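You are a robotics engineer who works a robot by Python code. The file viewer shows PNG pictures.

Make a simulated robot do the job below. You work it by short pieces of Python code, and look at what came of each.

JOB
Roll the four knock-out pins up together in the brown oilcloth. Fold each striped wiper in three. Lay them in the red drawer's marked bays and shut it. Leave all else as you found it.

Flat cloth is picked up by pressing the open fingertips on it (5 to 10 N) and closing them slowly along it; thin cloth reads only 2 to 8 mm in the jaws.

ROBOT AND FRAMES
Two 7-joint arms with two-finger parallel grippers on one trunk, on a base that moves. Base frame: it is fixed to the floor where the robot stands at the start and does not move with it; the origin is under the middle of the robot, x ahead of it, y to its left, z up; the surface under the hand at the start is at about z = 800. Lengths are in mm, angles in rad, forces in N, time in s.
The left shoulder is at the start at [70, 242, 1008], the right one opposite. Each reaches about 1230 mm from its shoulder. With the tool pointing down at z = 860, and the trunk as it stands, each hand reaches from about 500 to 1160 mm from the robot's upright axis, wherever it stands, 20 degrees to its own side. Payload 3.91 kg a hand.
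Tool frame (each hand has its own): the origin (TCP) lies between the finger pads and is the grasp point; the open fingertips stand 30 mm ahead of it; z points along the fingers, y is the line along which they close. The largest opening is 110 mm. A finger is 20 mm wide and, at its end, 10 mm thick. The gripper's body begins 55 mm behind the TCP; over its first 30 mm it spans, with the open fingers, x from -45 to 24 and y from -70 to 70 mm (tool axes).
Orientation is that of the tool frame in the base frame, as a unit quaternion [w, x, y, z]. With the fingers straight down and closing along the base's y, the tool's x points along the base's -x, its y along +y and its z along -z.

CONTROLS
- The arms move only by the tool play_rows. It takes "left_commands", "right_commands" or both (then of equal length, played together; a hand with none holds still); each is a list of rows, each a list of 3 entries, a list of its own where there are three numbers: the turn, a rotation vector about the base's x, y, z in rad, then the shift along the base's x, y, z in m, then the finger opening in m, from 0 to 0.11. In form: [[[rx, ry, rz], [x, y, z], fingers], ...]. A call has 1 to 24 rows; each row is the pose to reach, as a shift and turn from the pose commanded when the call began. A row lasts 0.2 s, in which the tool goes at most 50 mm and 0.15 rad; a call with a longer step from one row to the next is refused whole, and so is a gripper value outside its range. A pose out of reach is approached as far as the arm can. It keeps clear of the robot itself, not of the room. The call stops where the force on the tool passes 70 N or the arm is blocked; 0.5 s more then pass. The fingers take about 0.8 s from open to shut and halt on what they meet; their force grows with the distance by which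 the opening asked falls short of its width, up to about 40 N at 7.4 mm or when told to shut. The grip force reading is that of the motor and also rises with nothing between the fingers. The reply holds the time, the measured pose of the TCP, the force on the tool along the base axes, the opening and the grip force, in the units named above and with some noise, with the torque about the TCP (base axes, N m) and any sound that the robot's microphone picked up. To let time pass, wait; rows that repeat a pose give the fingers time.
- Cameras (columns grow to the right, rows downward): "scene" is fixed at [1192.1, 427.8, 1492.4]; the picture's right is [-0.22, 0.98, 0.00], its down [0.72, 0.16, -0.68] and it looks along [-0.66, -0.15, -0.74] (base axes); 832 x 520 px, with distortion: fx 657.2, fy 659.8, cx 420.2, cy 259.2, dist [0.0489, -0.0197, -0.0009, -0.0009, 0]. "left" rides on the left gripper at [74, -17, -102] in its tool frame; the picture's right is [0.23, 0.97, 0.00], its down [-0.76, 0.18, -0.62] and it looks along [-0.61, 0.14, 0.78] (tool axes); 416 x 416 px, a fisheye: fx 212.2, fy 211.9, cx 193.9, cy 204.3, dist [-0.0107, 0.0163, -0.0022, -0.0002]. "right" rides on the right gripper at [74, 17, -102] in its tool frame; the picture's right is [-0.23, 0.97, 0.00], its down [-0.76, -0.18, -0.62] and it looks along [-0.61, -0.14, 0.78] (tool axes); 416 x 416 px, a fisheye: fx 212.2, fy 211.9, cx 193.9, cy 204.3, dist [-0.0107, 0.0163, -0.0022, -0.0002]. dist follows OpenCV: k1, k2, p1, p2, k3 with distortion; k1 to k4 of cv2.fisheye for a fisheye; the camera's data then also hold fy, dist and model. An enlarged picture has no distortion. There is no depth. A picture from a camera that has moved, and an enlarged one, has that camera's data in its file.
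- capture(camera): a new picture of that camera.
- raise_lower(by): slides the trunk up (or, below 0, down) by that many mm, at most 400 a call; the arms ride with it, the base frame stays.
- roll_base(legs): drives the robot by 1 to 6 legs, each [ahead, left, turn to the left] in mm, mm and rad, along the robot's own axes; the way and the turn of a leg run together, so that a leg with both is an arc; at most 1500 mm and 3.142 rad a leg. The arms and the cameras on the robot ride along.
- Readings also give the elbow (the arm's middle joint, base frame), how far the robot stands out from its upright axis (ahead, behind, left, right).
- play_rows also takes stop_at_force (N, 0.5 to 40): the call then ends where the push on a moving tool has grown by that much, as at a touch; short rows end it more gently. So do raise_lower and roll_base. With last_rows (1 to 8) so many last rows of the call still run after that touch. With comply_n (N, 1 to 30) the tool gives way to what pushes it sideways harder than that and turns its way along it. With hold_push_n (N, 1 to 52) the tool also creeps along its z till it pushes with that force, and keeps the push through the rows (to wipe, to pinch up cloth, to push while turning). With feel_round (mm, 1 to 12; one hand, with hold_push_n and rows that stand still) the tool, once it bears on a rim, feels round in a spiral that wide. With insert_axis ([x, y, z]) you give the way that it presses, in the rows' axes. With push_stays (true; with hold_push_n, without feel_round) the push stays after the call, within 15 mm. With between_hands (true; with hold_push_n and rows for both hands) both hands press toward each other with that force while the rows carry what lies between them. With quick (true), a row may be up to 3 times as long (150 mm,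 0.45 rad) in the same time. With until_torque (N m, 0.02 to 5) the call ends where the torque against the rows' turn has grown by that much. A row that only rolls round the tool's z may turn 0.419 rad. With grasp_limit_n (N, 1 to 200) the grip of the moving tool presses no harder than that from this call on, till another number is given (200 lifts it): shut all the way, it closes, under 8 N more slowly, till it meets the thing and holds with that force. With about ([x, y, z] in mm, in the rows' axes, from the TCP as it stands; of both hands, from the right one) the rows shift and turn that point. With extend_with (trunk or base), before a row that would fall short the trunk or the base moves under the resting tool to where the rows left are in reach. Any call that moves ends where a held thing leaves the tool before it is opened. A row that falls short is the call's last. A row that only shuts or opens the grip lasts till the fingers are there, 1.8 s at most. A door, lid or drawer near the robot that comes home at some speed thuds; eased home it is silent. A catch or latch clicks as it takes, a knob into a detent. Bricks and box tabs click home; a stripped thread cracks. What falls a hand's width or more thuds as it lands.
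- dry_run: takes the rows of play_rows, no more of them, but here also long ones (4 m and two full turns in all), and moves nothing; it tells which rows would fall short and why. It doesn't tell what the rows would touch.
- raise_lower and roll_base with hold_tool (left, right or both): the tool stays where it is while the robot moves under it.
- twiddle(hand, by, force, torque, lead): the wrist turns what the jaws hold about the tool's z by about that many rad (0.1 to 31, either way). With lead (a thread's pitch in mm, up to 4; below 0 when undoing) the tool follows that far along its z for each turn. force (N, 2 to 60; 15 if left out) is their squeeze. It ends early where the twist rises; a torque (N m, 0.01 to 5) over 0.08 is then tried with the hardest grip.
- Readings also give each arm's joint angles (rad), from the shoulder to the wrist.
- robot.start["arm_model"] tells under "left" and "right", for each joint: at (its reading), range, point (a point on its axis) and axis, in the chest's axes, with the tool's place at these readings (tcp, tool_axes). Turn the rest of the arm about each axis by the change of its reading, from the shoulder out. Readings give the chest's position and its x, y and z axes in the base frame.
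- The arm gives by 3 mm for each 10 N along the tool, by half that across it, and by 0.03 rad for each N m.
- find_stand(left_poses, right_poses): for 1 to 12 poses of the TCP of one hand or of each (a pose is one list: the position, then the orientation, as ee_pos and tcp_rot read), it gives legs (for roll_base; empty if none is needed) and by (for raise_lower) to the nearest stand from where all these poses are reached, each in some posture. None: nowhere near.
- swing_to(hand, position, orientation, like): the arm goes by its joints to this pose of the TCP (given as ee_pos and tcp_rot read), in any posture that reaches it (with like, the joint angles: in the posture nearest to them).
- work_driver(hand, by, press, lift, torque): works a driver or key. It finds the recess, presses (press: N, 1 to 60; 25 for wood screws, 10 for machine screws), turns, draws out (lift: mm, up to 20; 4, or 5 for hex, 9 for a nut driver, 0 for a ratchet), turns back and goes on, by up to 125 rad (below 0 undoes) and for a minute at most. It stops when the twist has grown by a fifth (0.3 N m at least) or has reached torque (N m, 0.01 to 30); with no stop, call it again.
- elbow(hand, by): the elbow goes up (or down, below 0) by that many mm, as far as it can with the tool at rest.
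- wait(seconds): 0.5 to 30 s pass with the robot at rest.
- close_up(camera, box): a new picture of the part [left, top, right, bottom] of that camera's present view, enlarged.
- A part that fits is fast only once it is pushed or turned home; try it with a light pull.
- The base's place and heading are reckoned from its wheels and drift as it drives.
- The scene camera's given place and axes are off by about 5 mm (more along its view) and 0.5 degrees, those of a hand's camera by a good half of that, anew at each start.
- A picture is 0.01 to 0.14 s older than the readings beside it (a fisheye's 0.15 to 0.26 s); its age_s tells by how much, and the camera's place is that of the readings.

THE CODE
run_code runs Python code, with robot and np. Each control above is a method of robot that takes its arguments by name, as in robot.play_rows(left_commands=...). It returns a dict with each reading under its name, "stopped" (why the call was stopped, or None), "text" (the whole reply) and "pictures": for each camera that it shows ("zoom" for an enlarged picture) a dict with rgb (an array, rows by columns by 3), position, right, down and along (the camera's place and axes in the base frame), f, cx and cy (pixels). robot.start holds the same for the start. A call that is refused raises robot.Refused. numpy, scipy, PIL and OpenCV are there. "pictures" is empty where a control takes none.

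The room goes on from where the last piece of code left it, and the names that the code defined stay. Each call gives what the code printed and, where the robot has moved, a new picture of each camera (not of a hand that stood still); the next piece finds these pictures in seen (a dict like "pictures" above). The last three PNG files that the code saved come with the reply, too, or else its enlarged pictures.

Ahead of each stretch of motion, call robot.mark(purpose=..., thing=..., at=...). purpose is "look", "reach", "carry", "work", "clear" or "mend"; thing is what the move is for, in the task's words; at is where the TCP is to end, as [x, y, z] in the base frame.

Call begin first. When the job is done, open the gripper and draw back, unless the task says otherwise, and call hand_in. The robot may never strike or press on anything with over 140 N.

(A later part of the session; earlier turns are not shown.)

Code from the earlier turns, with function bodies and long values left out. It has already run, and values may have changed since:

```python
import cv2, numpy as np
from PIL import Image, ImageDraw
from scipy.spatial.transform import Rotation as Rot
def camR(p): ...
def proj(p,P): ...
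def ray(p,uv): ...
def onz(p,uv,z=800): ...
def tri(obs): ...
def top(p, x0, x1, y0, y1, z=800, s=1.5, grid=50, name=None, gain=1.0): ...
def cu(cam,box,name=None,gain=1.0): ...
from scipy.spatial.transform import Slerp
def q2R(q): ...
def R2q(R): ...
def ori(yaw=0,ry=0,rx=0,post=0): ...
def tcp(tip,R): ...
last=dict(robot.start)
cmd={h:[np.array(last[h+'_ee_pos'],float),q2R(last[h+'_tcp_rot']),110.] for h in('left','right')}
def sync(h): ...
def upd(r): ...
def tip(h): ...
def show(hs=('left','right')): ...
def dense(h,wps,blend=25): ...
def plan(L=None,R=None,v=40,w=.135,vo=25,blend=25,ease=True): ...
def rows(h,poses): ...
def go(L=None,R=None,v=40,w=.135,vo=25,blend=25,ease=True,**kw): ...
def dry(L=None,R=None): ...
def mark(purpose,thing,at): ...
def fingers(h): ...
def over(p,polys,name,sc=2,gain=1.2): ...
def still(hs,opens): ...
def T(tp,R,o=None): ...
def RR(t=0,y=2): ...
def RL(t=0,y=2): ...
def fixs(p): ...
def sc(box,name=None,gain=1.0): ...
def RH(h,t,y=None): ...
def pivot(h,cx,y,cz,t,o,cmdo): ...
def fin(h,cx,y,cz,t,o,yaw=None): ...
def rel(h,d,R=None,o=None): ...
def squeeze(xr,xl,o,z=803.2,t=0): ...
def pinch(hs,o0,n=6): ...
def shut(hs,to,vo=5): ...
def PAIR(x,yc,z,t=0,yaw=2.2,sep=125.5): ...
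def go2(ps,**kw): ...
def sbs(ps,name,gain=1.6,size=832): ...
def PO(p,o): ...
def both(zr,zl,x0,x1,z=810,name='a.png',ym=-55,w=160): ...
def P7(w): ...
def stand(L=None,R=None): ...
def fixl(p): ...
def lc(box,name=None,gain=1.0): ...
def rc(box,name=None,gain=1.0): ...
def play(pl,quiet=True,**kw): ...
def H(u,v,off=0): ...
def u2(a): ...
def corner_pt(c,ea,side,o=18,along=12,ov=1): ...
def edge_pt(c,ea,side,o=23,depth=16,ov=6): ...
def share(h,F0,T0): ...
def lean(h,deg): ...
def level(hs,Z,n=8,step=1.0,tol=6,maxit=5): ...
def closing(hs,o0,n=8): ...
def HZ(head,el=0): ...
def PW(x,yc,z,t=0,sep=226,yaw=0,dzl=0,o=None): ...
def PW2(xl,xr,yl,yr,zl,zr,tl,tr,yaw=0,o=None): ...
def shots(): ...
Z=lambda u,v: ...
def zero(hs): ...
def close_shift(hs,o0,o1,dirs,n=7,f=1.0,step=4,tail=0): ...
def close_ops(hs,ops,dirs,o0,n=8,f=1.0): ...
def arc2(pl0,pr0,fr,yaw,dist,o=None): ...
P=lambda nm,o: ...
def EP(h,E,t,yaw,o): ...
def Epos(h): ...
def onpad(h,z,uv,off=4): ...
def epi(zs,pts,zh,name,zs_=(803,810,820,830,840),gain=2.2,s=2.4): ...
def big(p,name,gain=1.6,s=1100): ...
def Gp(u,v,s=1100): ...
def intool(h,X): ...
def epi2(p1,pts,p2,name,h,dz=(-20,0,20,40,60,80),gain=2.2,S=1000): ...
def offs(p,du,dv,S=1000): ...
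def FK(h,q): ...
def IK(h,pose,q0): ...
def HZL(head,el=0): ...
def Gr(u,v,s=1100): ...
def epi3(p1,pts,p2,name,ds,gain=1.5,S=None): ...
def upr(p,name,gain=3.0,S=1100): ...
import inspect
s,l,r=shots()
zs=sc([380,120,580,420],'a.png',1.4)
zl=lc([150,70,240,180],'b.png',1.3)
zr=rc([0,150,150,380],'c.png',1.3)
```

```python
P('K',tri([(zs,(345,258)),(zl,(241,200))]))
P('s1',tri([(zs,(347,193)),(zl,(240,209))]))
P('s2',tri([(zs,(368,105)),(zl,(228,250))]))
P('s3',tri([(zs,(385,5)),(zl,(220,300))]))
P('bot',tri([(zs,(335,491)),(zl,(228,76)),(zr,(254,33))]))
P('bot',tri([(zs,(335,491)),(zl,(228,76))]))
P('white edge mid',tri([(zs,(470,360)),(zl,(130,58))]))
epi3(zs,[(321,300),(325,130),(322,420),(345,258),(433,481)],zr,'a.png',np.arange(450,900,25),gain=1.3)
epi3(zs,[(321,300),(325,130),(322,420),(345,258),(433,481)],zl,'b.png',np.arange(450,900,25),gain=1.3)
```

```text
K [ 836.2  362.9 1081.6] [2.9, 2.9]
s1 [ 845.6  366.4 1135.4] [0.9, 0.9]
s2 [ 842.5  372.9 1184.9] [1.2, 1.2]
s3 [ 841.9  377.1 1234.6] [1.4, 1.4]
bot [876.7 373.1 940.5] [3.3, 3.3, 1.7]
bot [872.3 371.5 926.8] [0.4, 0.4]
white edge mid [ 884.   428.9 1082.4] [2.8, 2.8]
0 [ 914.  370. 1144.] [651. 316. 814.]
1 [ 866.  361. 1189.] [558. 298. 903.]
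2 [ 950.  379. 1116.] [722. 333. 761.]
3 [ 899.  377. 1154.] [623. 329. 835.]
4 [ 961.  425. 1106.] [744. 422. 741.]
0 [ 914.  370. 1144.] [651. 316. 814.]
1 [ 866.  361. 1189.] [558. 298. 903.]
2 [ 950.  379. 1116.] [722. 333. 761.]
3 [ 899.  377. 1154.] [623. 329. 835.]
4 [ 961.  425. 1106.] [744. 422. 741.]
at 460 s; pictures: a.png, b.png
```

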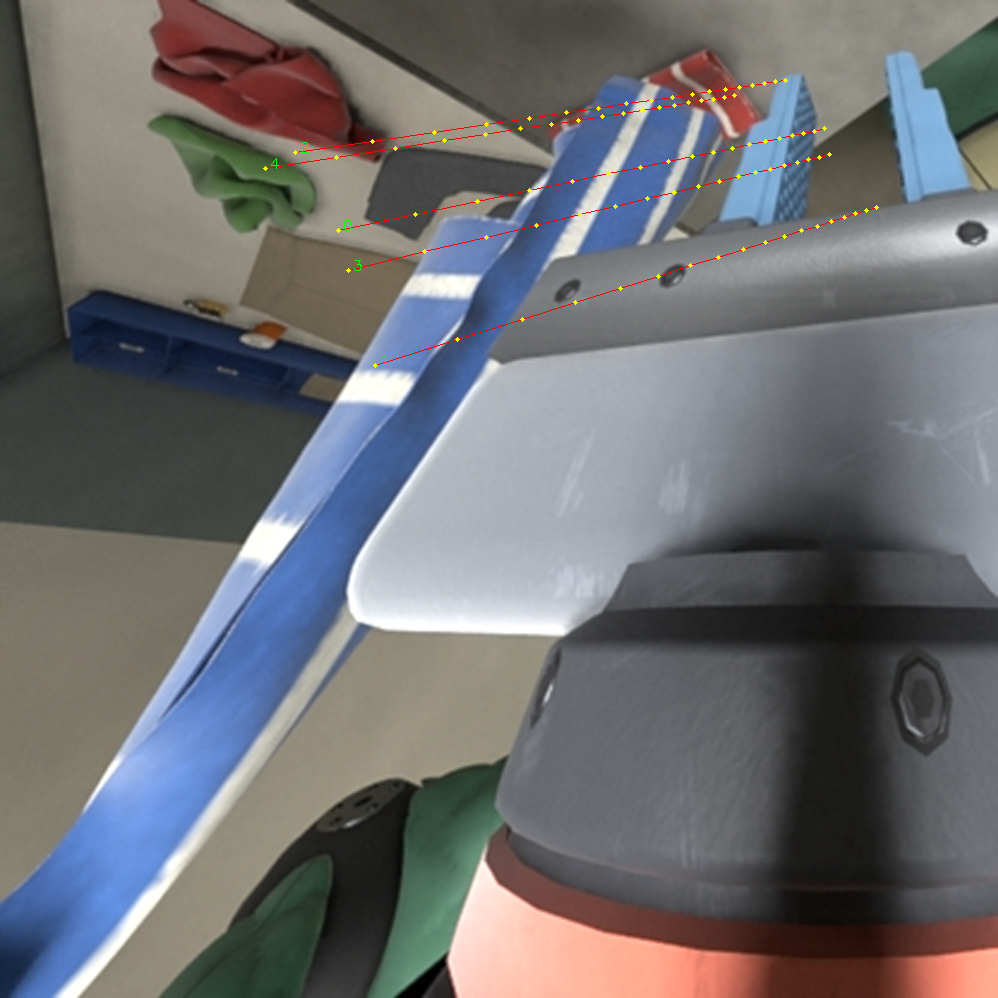

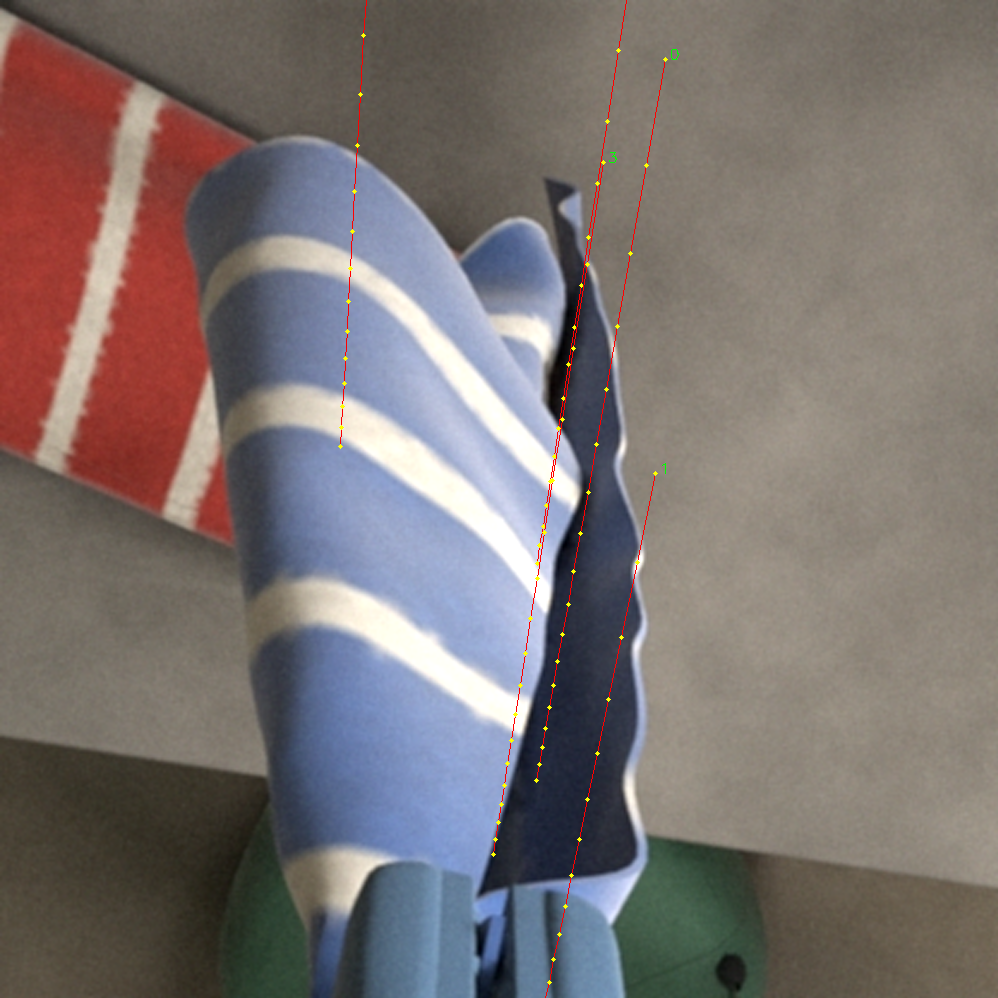

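```python
def RY(h,t,head): # pad plane vertical along heading, fingers pointing forward by t
    return Rot.from_rotvec([0,0,np.radians(head)])*Rot.from_rotvec([0,np.radians(-t),0])*(RL(0,-90) if h=='left' else RR(0,90))
def ikpath(h,poses,n=6):
    q=np.array(last[h+'_joint angles']); p0,R0=cmd[h][0],cmd[h][1]
    for p in poses:
        for k in range(1,n+1):
            pp=p0+(p[0]-p0)*k/n; RR_=Slerp([0,1],Rot.concatenate([R0,p[1]]))(k/n)
            q=IK(h,(pp,RR_),q)
        f=FK(h,q); print(np.round(q,2),'elbow',np.round(f[2][3]),'err',np.round(np.linalg.norm(f[0]-p[0]),1))
        p0,R0=p[0],p[1]
print(np.round(robot.start['arm_model']['left']['range'],2).tolist())
ps=[T([880,385,1305],RY('left',30,8)),T([920,385,1300],RY('left',68,20))]
ikpath('left',ps); dry(L=ps)
```

```text
[[-1.15, 2.97], [-0.4, 2.57], [-2.57, 2.57], [0.03, 2.51], [-2.86, 2.86], [-2.01, 2.01], [-3.0, 3.0]]
[ 1.79  0.84 -1.44  2.05  1.32 -1.64 -1.82] elbow [ 580.  821. 1394.] err 0.0
[ 1.76  0.79 -1.62  2.18  0.55 -1.72 -1.5 ] elbow [ 603.  800. 1382.] err 0.0
every row is in reach
at 460 s; pictures: scene
```

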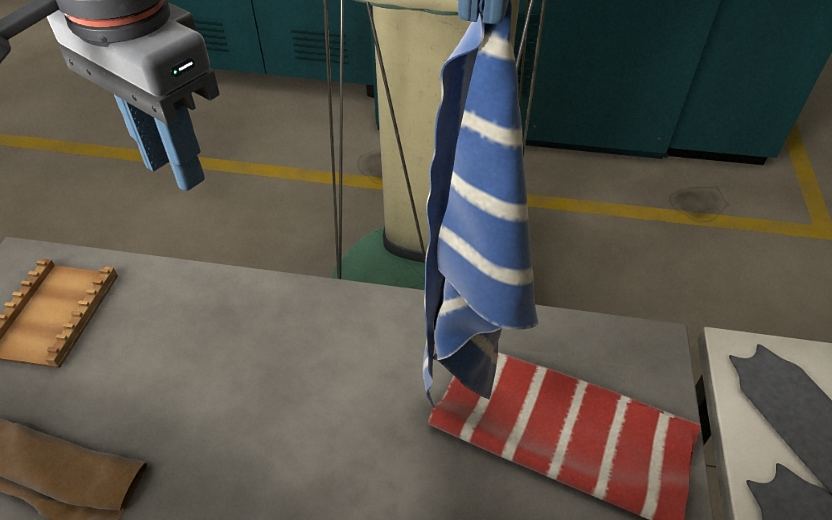

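```python
mark('work','blue striped wiper: hang it so its short edge comes free',ps[-1][0])
go(L=ps,v=30,w=.13)
robot.wait(seconds=1.2); show(['left'])
s,l,r=shots()
Image.fromarray(cv2.resize(s['rgb'],None,fx=1.8,fy=1.8,interpolation=cv2.INTER_CUBIC)).save('a.png')
sbs([l,r],'b.png')
```

```text
left tcp [ 893.7  376.3 1311.2] tip [ 919.9  385.8 1300.1] F [0.7, 1.0, -0.5] open 1.9 gf 40.0 q [ 1.78  0.78 -1.63  2.2   0.56 -1.74 -1.48] err [-0.2  0.8 -0. ]
at 464 s; pictures: scene, left, a.png, b.png
```

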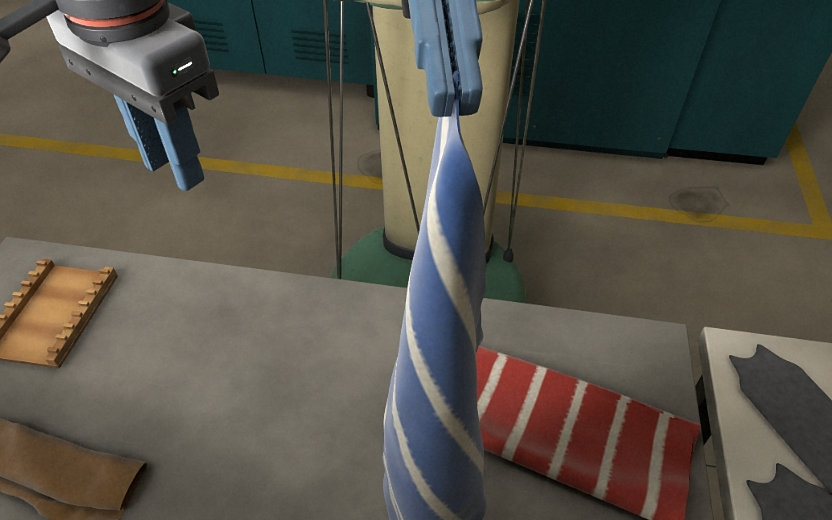

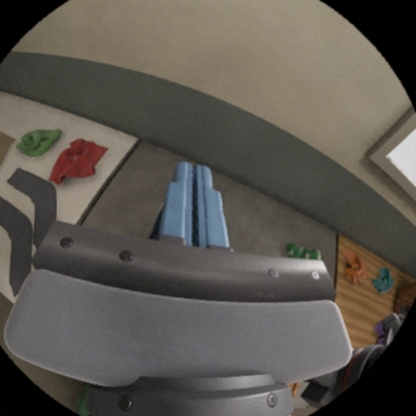

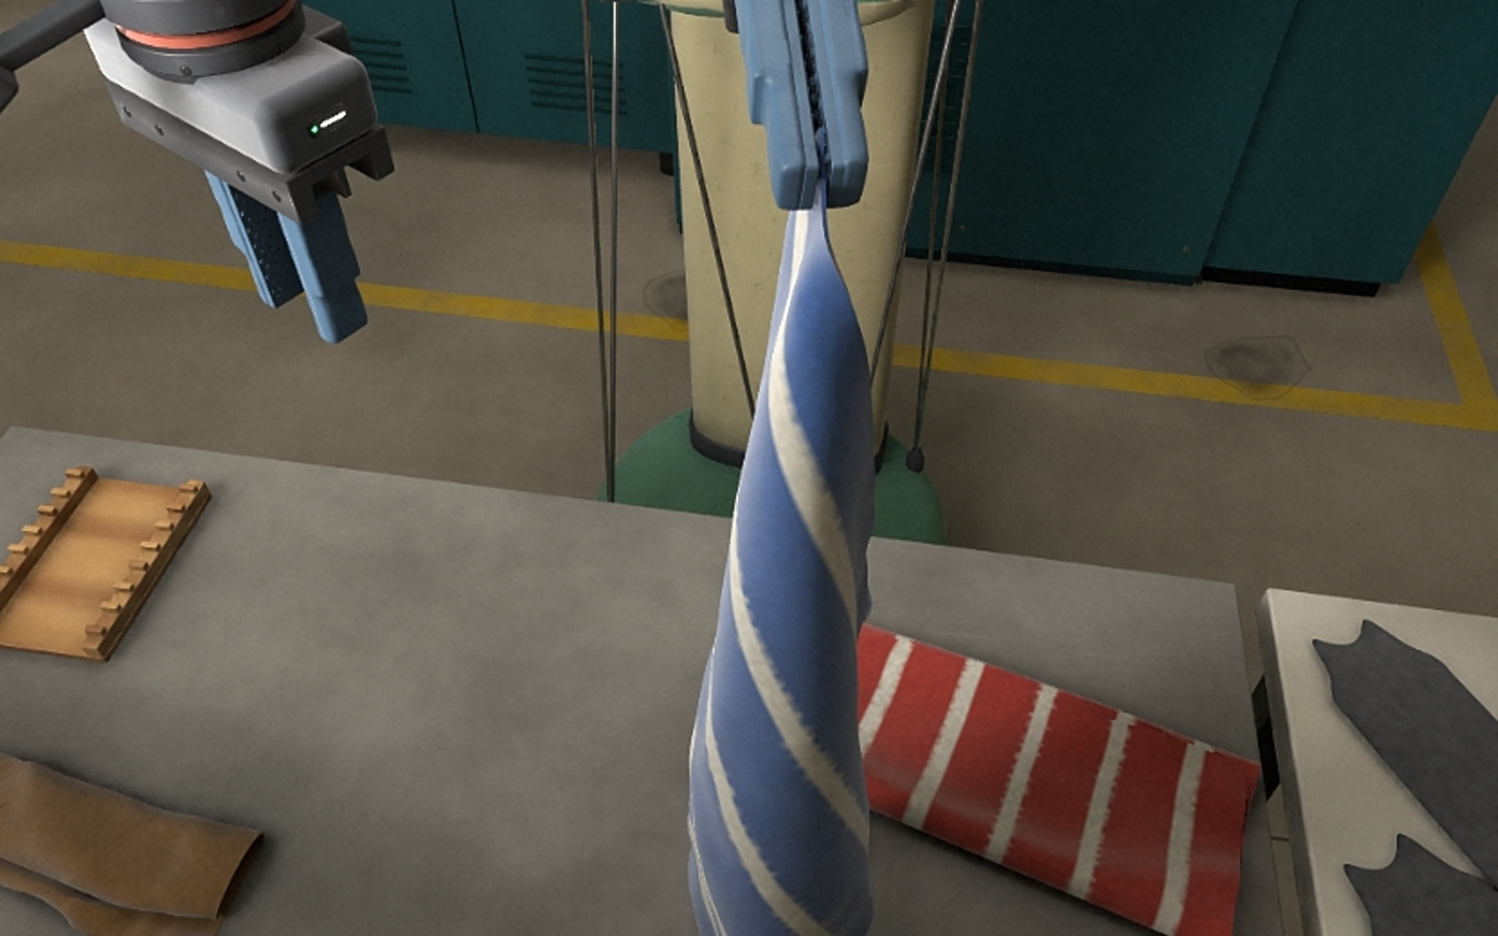

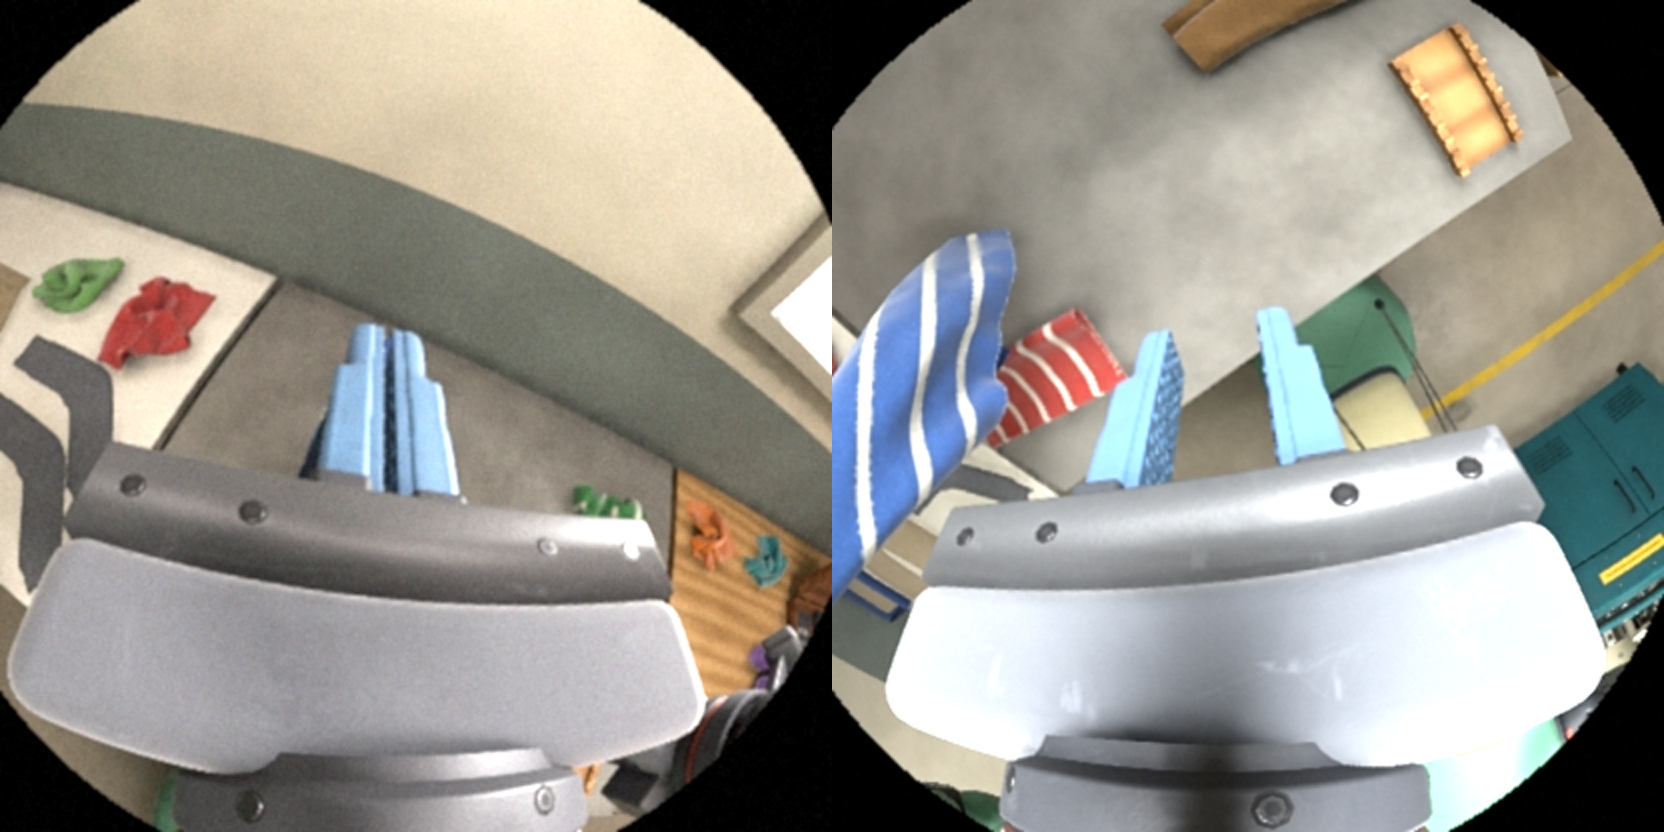

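```python
zr=rc([0,100,150,330],'a.png',1.4)
zs=sc([340,80,540,520],'b.png',1.4)
```

```text
at 468 s; pictures: a.png, b.png
```

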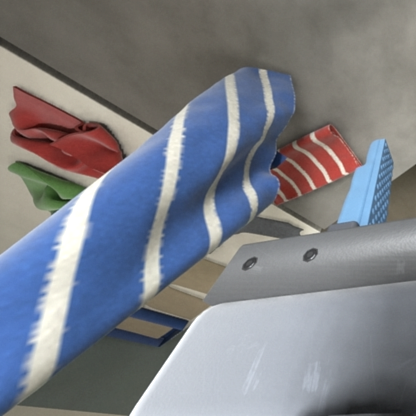

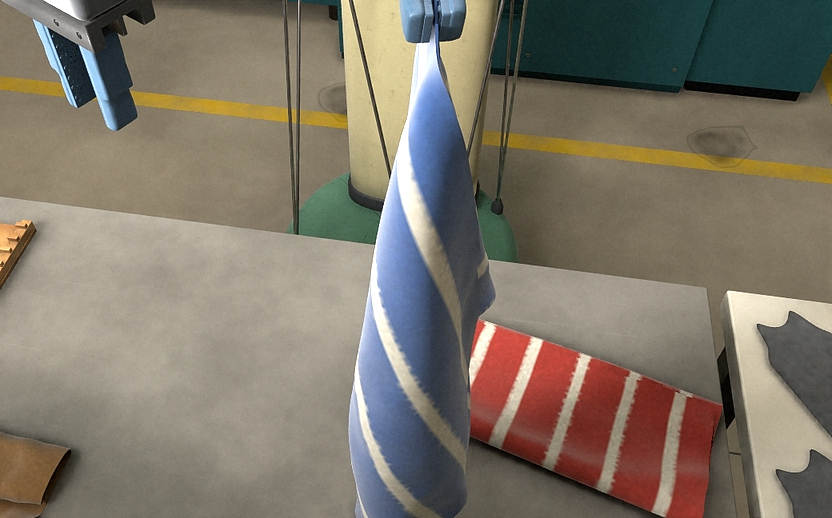

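```python
ps=[T([950,385,1310],RY('left',100,25))]
ikpath('left',ps); dry(L=ps)
print(np.round(robot.start['arm_model']['right']['range'],2).tolist())
pr=T([790,310,1050],HZ(30,-10),29)
rng=np.random.default_rng(0); lo,hi=np.array(robot.start['arm_model']['right']['range']).T
for q0 in [[0.72,0.7,-0.92,1.86,1.99,-0.6,-1.0],[1.5,.6,-1.4,2,1,-1,0],[1.5,.6,-1.4,2,0,-1,1],[1.5,.6,-1.4,2,0,-1,-1],[1.2,.6,-1.2,2,-1,-1,1],[1.2,.6,-1.2,2,2.5,-1,-1],[1.2,.6,-1.2,2,-1.3,1,1.6]]:
    q=IK('right',pr,np.array(q0)); q=IK('right',pr,q); f=FK('right',q); print(np.round(q,2),np.round(f[2][3]),np.round(np.linalg.norm(f[0]-pr[0]),1))
```

```text
[ 1.77  0.7  -1.87  2.12 -0.08 -1.86 -1.38] elbow [ 630.  766. 1382.] err 0.0
every row is in reach
[[-1.15, 2.97], [-0.4, 2.57], [-2.57, 2.57], [0.03, 2.51], [-2.86, 2.86], [-2.01, 2.01], [-3.0, 3.0]]
[-0.06 -0.3  -0.4   2.25  0.07 -0.95 -0.37] [204. 134. 792.] 0.0
[ 0.56  0.44 -1.05  2.25 -0.23 -1.04  0.89] [ 487. -243.  888.] 0.0
[ 1.    0.56 -1.5   2.25 -0.28 -1.16  1.36] [ 608. -297. 1050.] 0.0
[ 0.17  0.11 -0.65  2.25 -0.1  -0.95  0.26] [325. -76. 778.] 0.0
[ 0.86  0.54 -1.35  2.25 -0.27 -1.12  1.22] [ 574. -289.  995.] 0.0
[-0.06 -0.3  -0.4   2.25  0.07 -0.95 -0.36] [205. 131. 792.] 0.0
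[ 0.89  0.55 -1.39  2.25 -0.27 -1.13  1.26] [ 582. -292. 1007.] 0.0
at 468 s; pictures: scene
```

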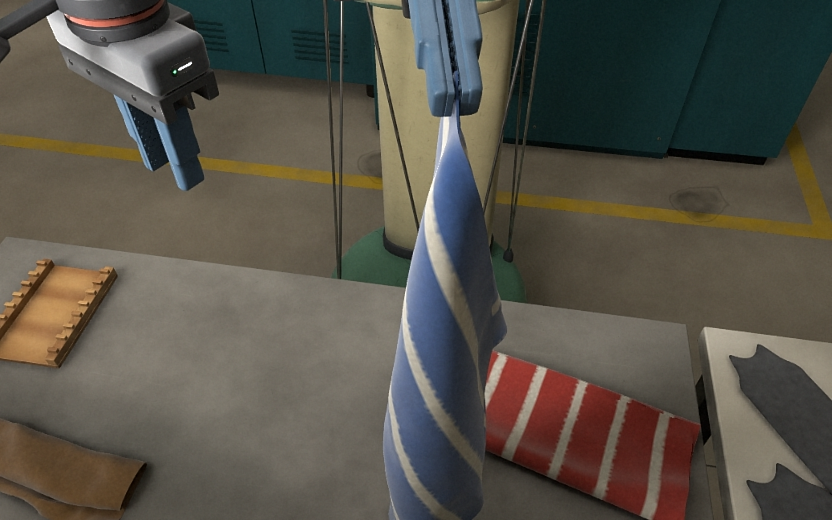

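```python
ps=[T([950,470,1330],RY('left',100,32))]
ikpath('left',ps)
mark('work','blue striped wiper: hang it so its short edge comes free',ps[-1][0])
go(L=ps,v=30,w=.13)
robot.wait(seconds=1.5); show(['left'])
s,l,r=shots()
Image.fromarray(cv2.resize(s['rgb'],None,fx=1.8,fy=1.8,interpolation=cv2.INTER_CUBIC)).save('a.png')
zr=rc([0,100,150,330],'b.png',1.4)
```

```text
[ 1.8   0.82 -1.87  2.13 -0.06 -1.86 -1.42] elbow [ 589.  814. 1385.] err 0.0
left tcp [ 925.2  454.9 1325.2] tip [ 950.2  470.6 1330.4] F [0.5, 1.3, -0.6] open 1.9 gf 40.3 q [ 1.81  0.82 -1.87  2.14 -0.06 -1.88 -1.43] err [0.3 0.6 0.4]
at 472 s; pictures: scene, left, a.png, b.png
```

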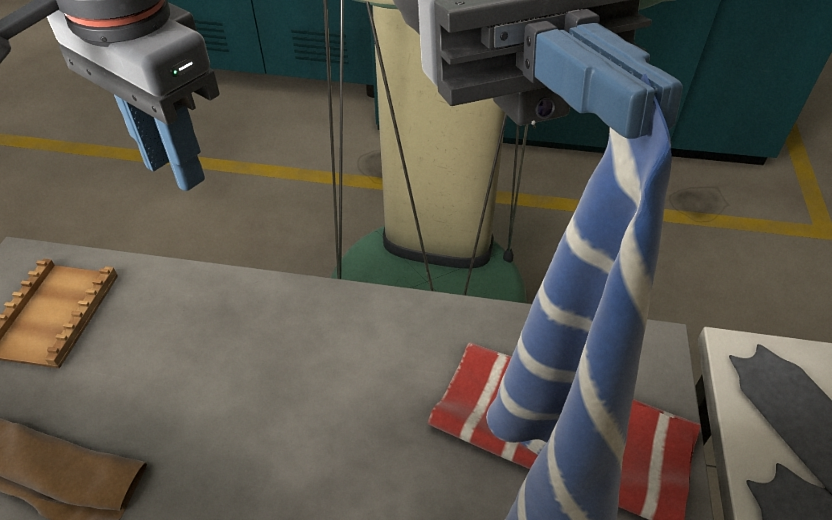

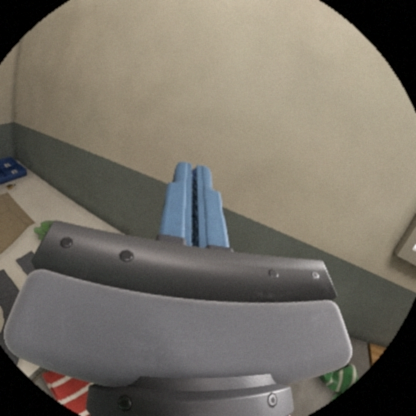

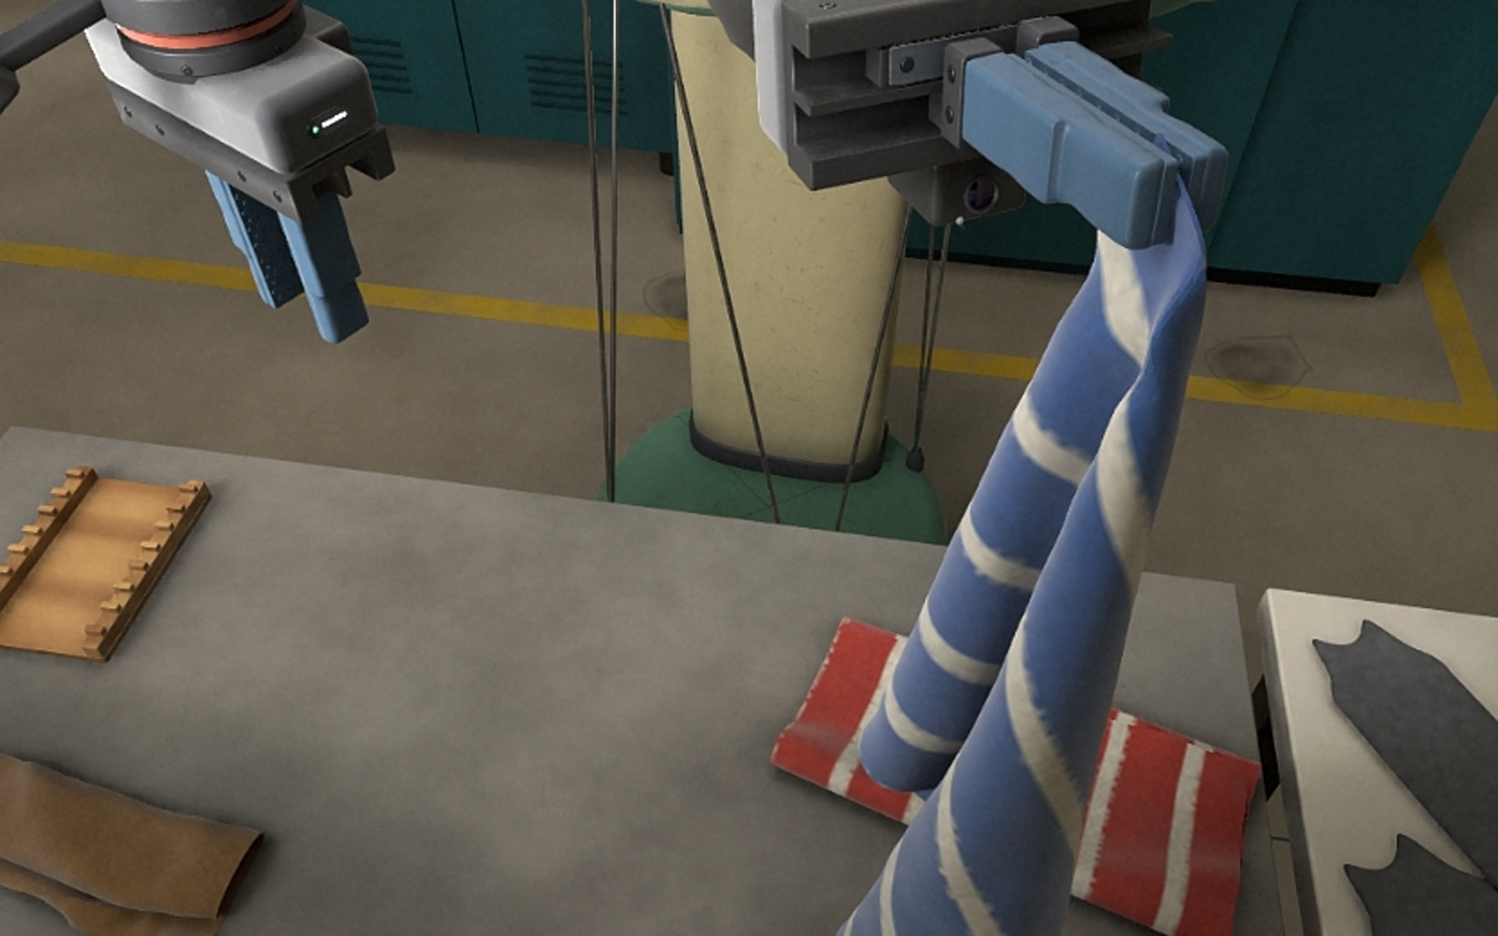

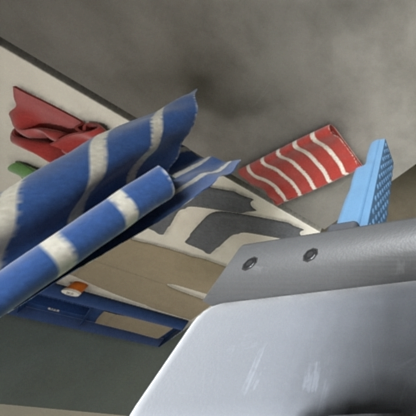

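```python
zr=rc([15,145,105,235],'a.png',1.8)
zs=sc([460,360,600,470],'b.png',1.6)
```

```text
at 475 s; pictures: a.png, b.png
```

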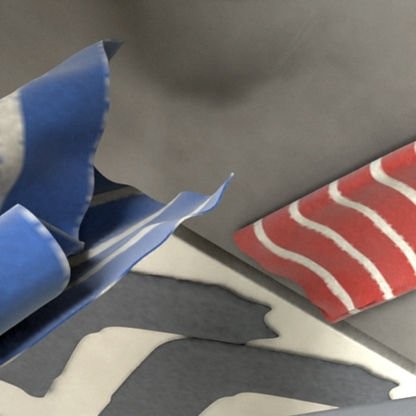

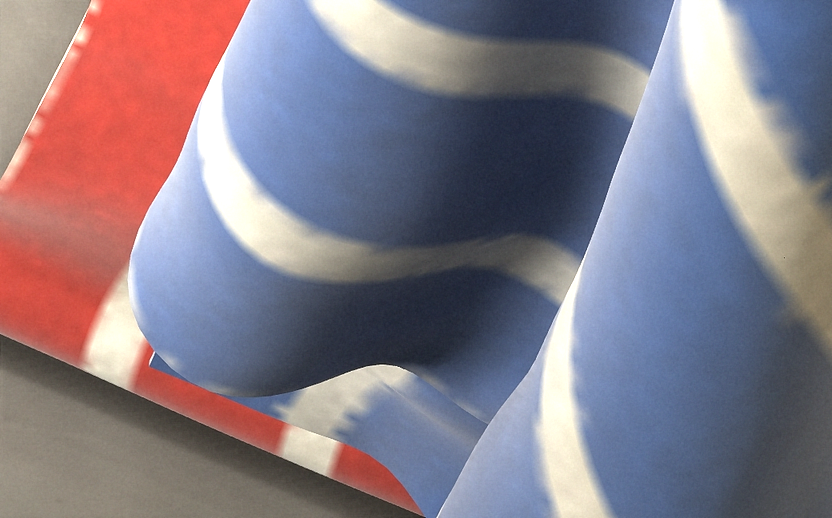

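```python
pr=T([775,370,1065],HZ(25,-10),29)
q=IK('right',pr,np.array([1.2,.56,-1.6,2.25,-.28,-1.16,1.5])); q=IK('right',pr,q); print(np.round(q,2),np.round(FK('right',q)[2][3]))
q0=np.array(last['right_joint angles'])
for t in np.linspace(0,1,9):
    f=FK('right',q0+(q-q0)*t); print(round(t,2),'tip',np.round(f[0]+30*f[1][:,2]),'elbow',np.round(f[2][3]),'wrist',np.round(f[2][5]))
qr=q
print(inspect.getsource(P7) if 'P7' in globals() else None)
```

```text
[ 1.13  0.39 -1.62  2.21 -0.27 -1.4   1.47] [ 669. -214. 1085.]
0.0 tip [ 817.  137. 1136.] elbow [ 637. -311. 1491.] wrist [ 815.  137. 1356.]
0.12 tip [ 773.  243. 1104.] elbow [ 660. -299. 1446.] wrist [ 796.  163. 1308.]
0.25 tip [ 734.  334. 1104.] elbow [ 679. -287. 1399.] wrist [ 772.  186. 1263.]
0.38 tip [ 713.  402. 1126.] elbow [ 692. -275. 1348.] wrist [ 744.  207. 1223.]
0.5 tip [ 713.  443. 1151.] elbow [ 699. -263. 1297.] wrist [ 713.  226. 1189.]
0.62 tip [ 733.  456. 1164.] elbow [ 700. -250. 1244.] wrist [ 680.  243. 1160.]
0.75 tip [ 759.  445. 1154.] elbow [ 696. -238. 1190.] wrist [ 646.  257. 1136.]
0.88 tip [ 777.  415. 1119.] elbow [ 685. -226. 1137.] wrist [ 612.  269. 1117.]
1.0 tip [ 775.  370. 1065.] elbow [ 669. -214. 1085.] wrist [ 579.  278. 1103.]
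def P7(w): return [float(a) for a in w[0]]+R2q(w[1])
at 475 s; pictures: none, as the robot has not moved
```

```python
pr=T([785,335,1050],HZ(28,-10),29)
q=IK('right',pr,qr); q=IK('right',pr,q); print(np.round(q,2))
mark('reach','blue striped wiper: second corner of the short edge',pr[0])
r=upd(robot.swing_to(hand='right',position=[float(a) for a in pr[0]],orientation=R2q(pr[1]),like=[float(a) for a in q])); print(r['text'][:300])
cmd['right'][0]=pr[0].copy(); cmd['right'][1]=pr[1]
robot.wait(seconds=.6); show()
s,l,r=shots(); upr(r,'a.png',1.8)
Image.fromarray(cv2.resize(s['rgb'],None,fx=1.8,fy=1.8,interpolation=cv2.INTER_CUBIC)).save('b.png')
```

```text
[ 1.14  0.49 -1.64  2.23 -0.28 -1.27  1.49]
clock: 480.0
left_ee_pos: [925.2, 455.1, 1324.9]
left_tcp_rot: [-0.212, 0.619, 0.177, 0.735]
left_ft_force: [1.0, 1.1, -0.6]
left_ft_torque: [0.13, -0.06, -0.05]
left_opening: 1.9
left_gripper_force: 39.9
left_joint angles: [1.81, 0.817, -1.866, 2.143, -0.058, -1.88, -1.428]
left_elbow: [584.0, 815.
left tcp [ 925.2  455.1 1324.9] tip [ 950.3  470.8 1330. ] F [1.0, 1.1, -0.6] open 1.9 gf 39.9 q [ 1.81  0.82 -1.87  2.14 -0.06 -1.88 -1.43] err [0.3 0.8 0.1]
right tcp [ 759.4  320.9 1055.3] tip [ 785.4  334.9 1050.1] F [2.1, -0.6, 1.4] open 30.0 gf 0.0 q [ 1.33  0.47 -1.83  2.25 -0.27 -1.33  1.68] err [ 0.5 -0.2  0.1]
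at 481 s; pictures: scene, right, a.png, b.png
```

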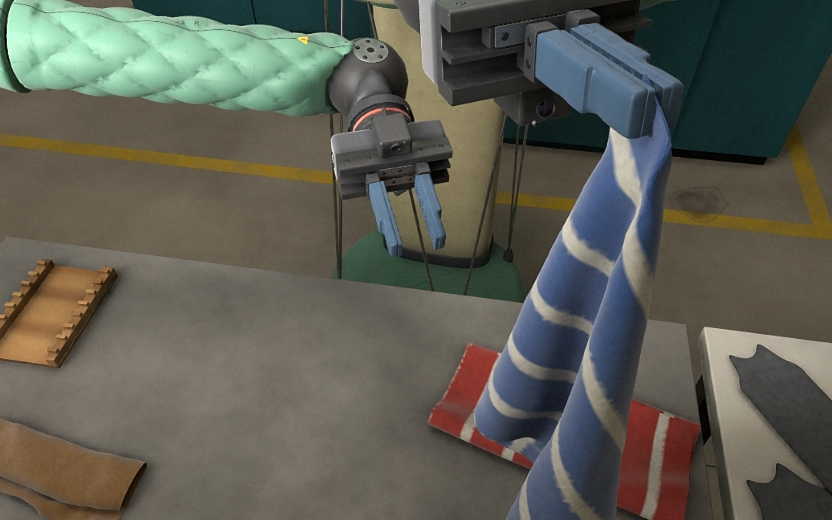

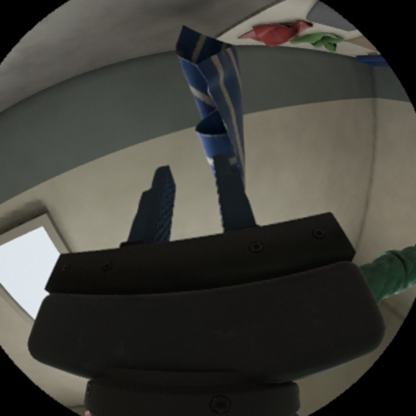

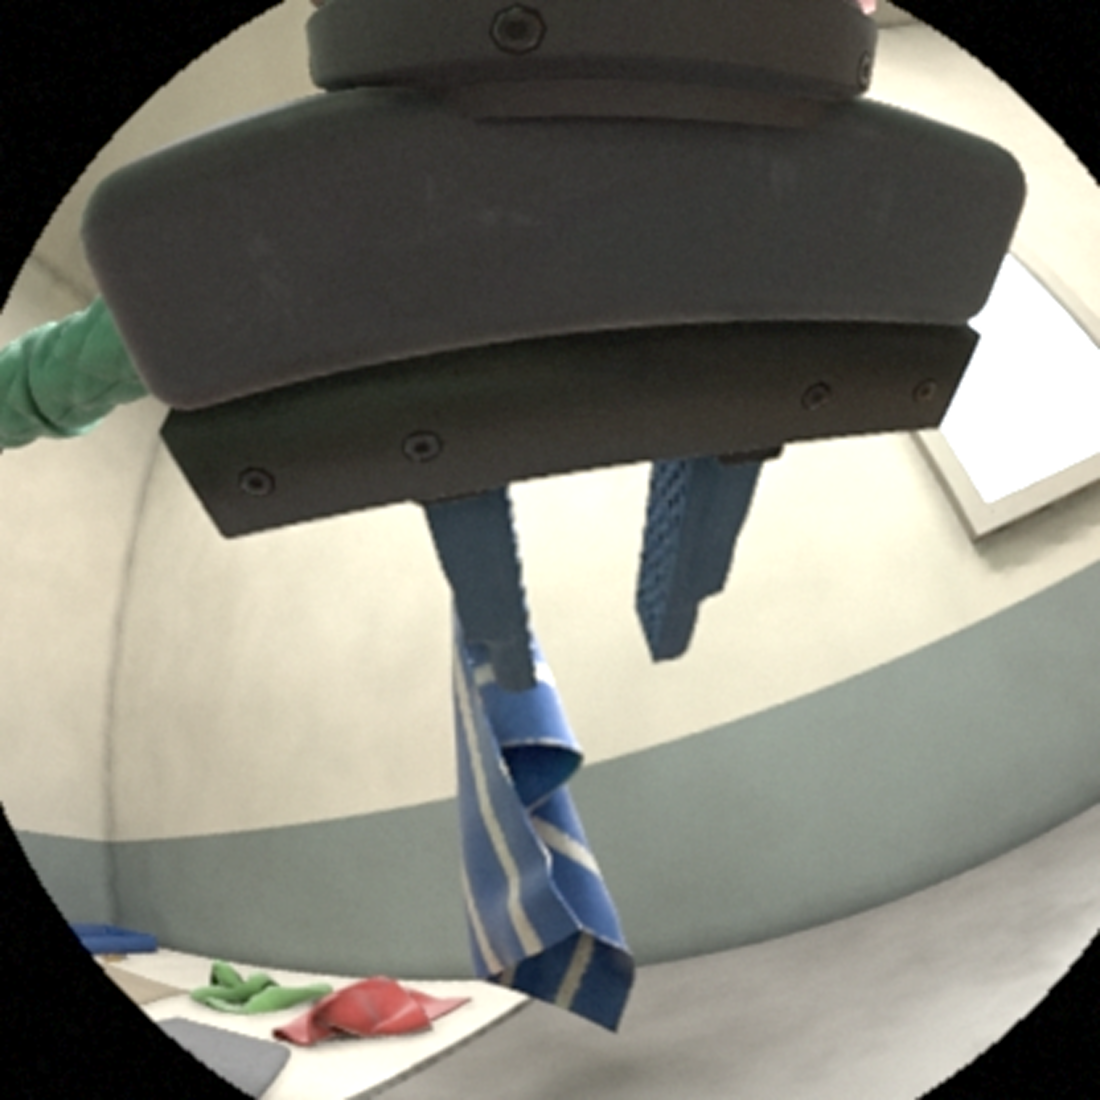

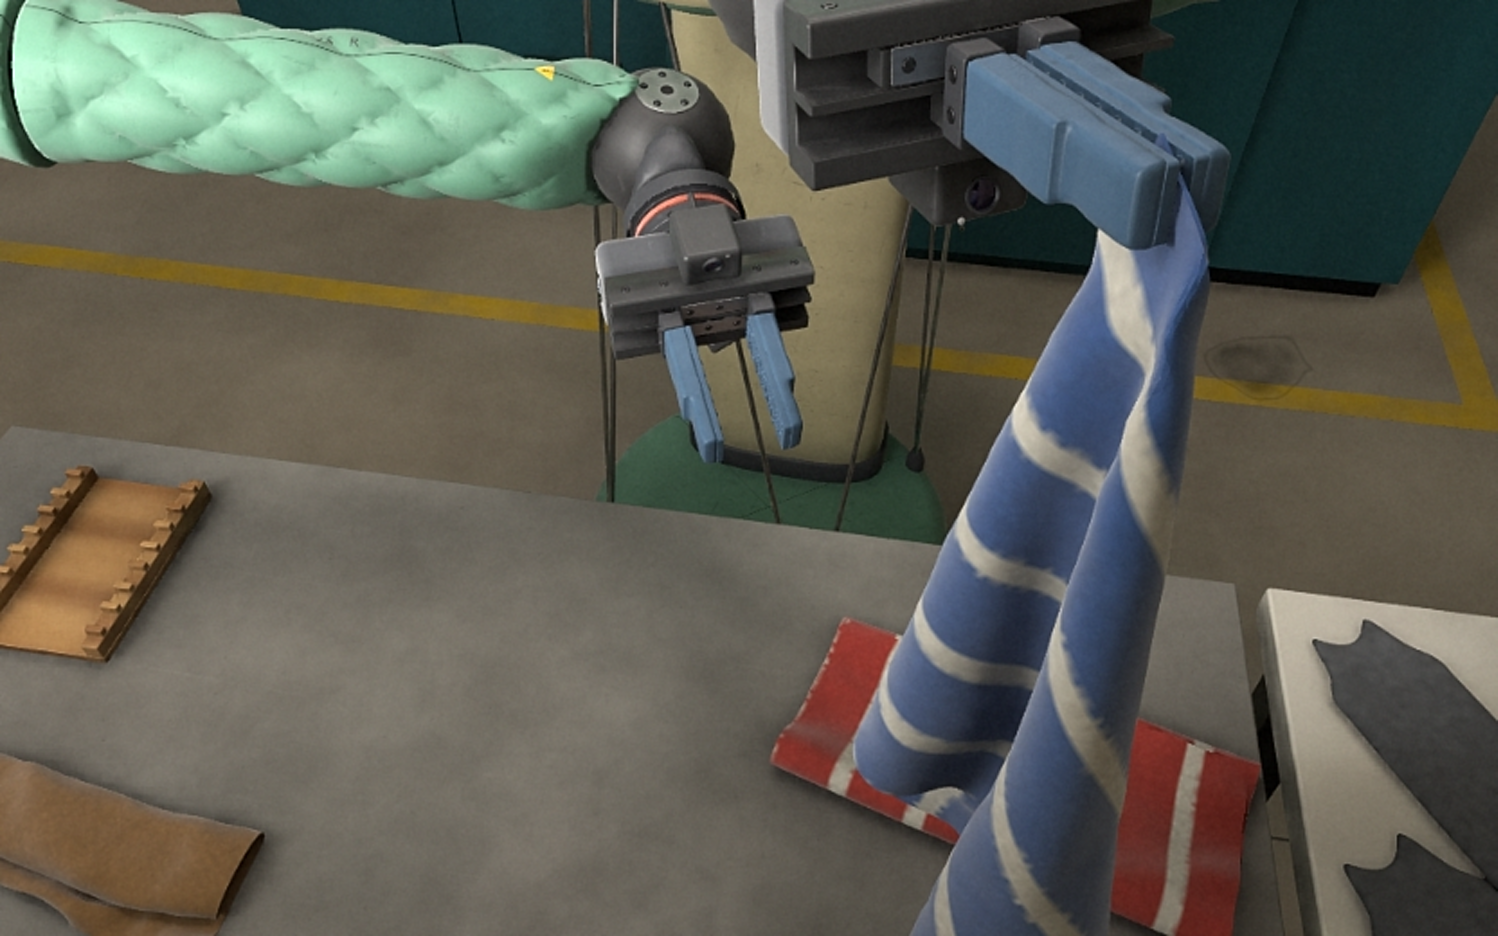

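```python
zr=rc([160,10,270,190],None,1.0); upr(zr,'a.png',2.6)
zr2=rc([185,95,245,155],None,1.0); upr(zr2,'b.png',3.0)
zs=sc([440,330,640,520],'c.png',1.6)
```

```text
at 481 s; pictures: a.png, b.png, c.png
```

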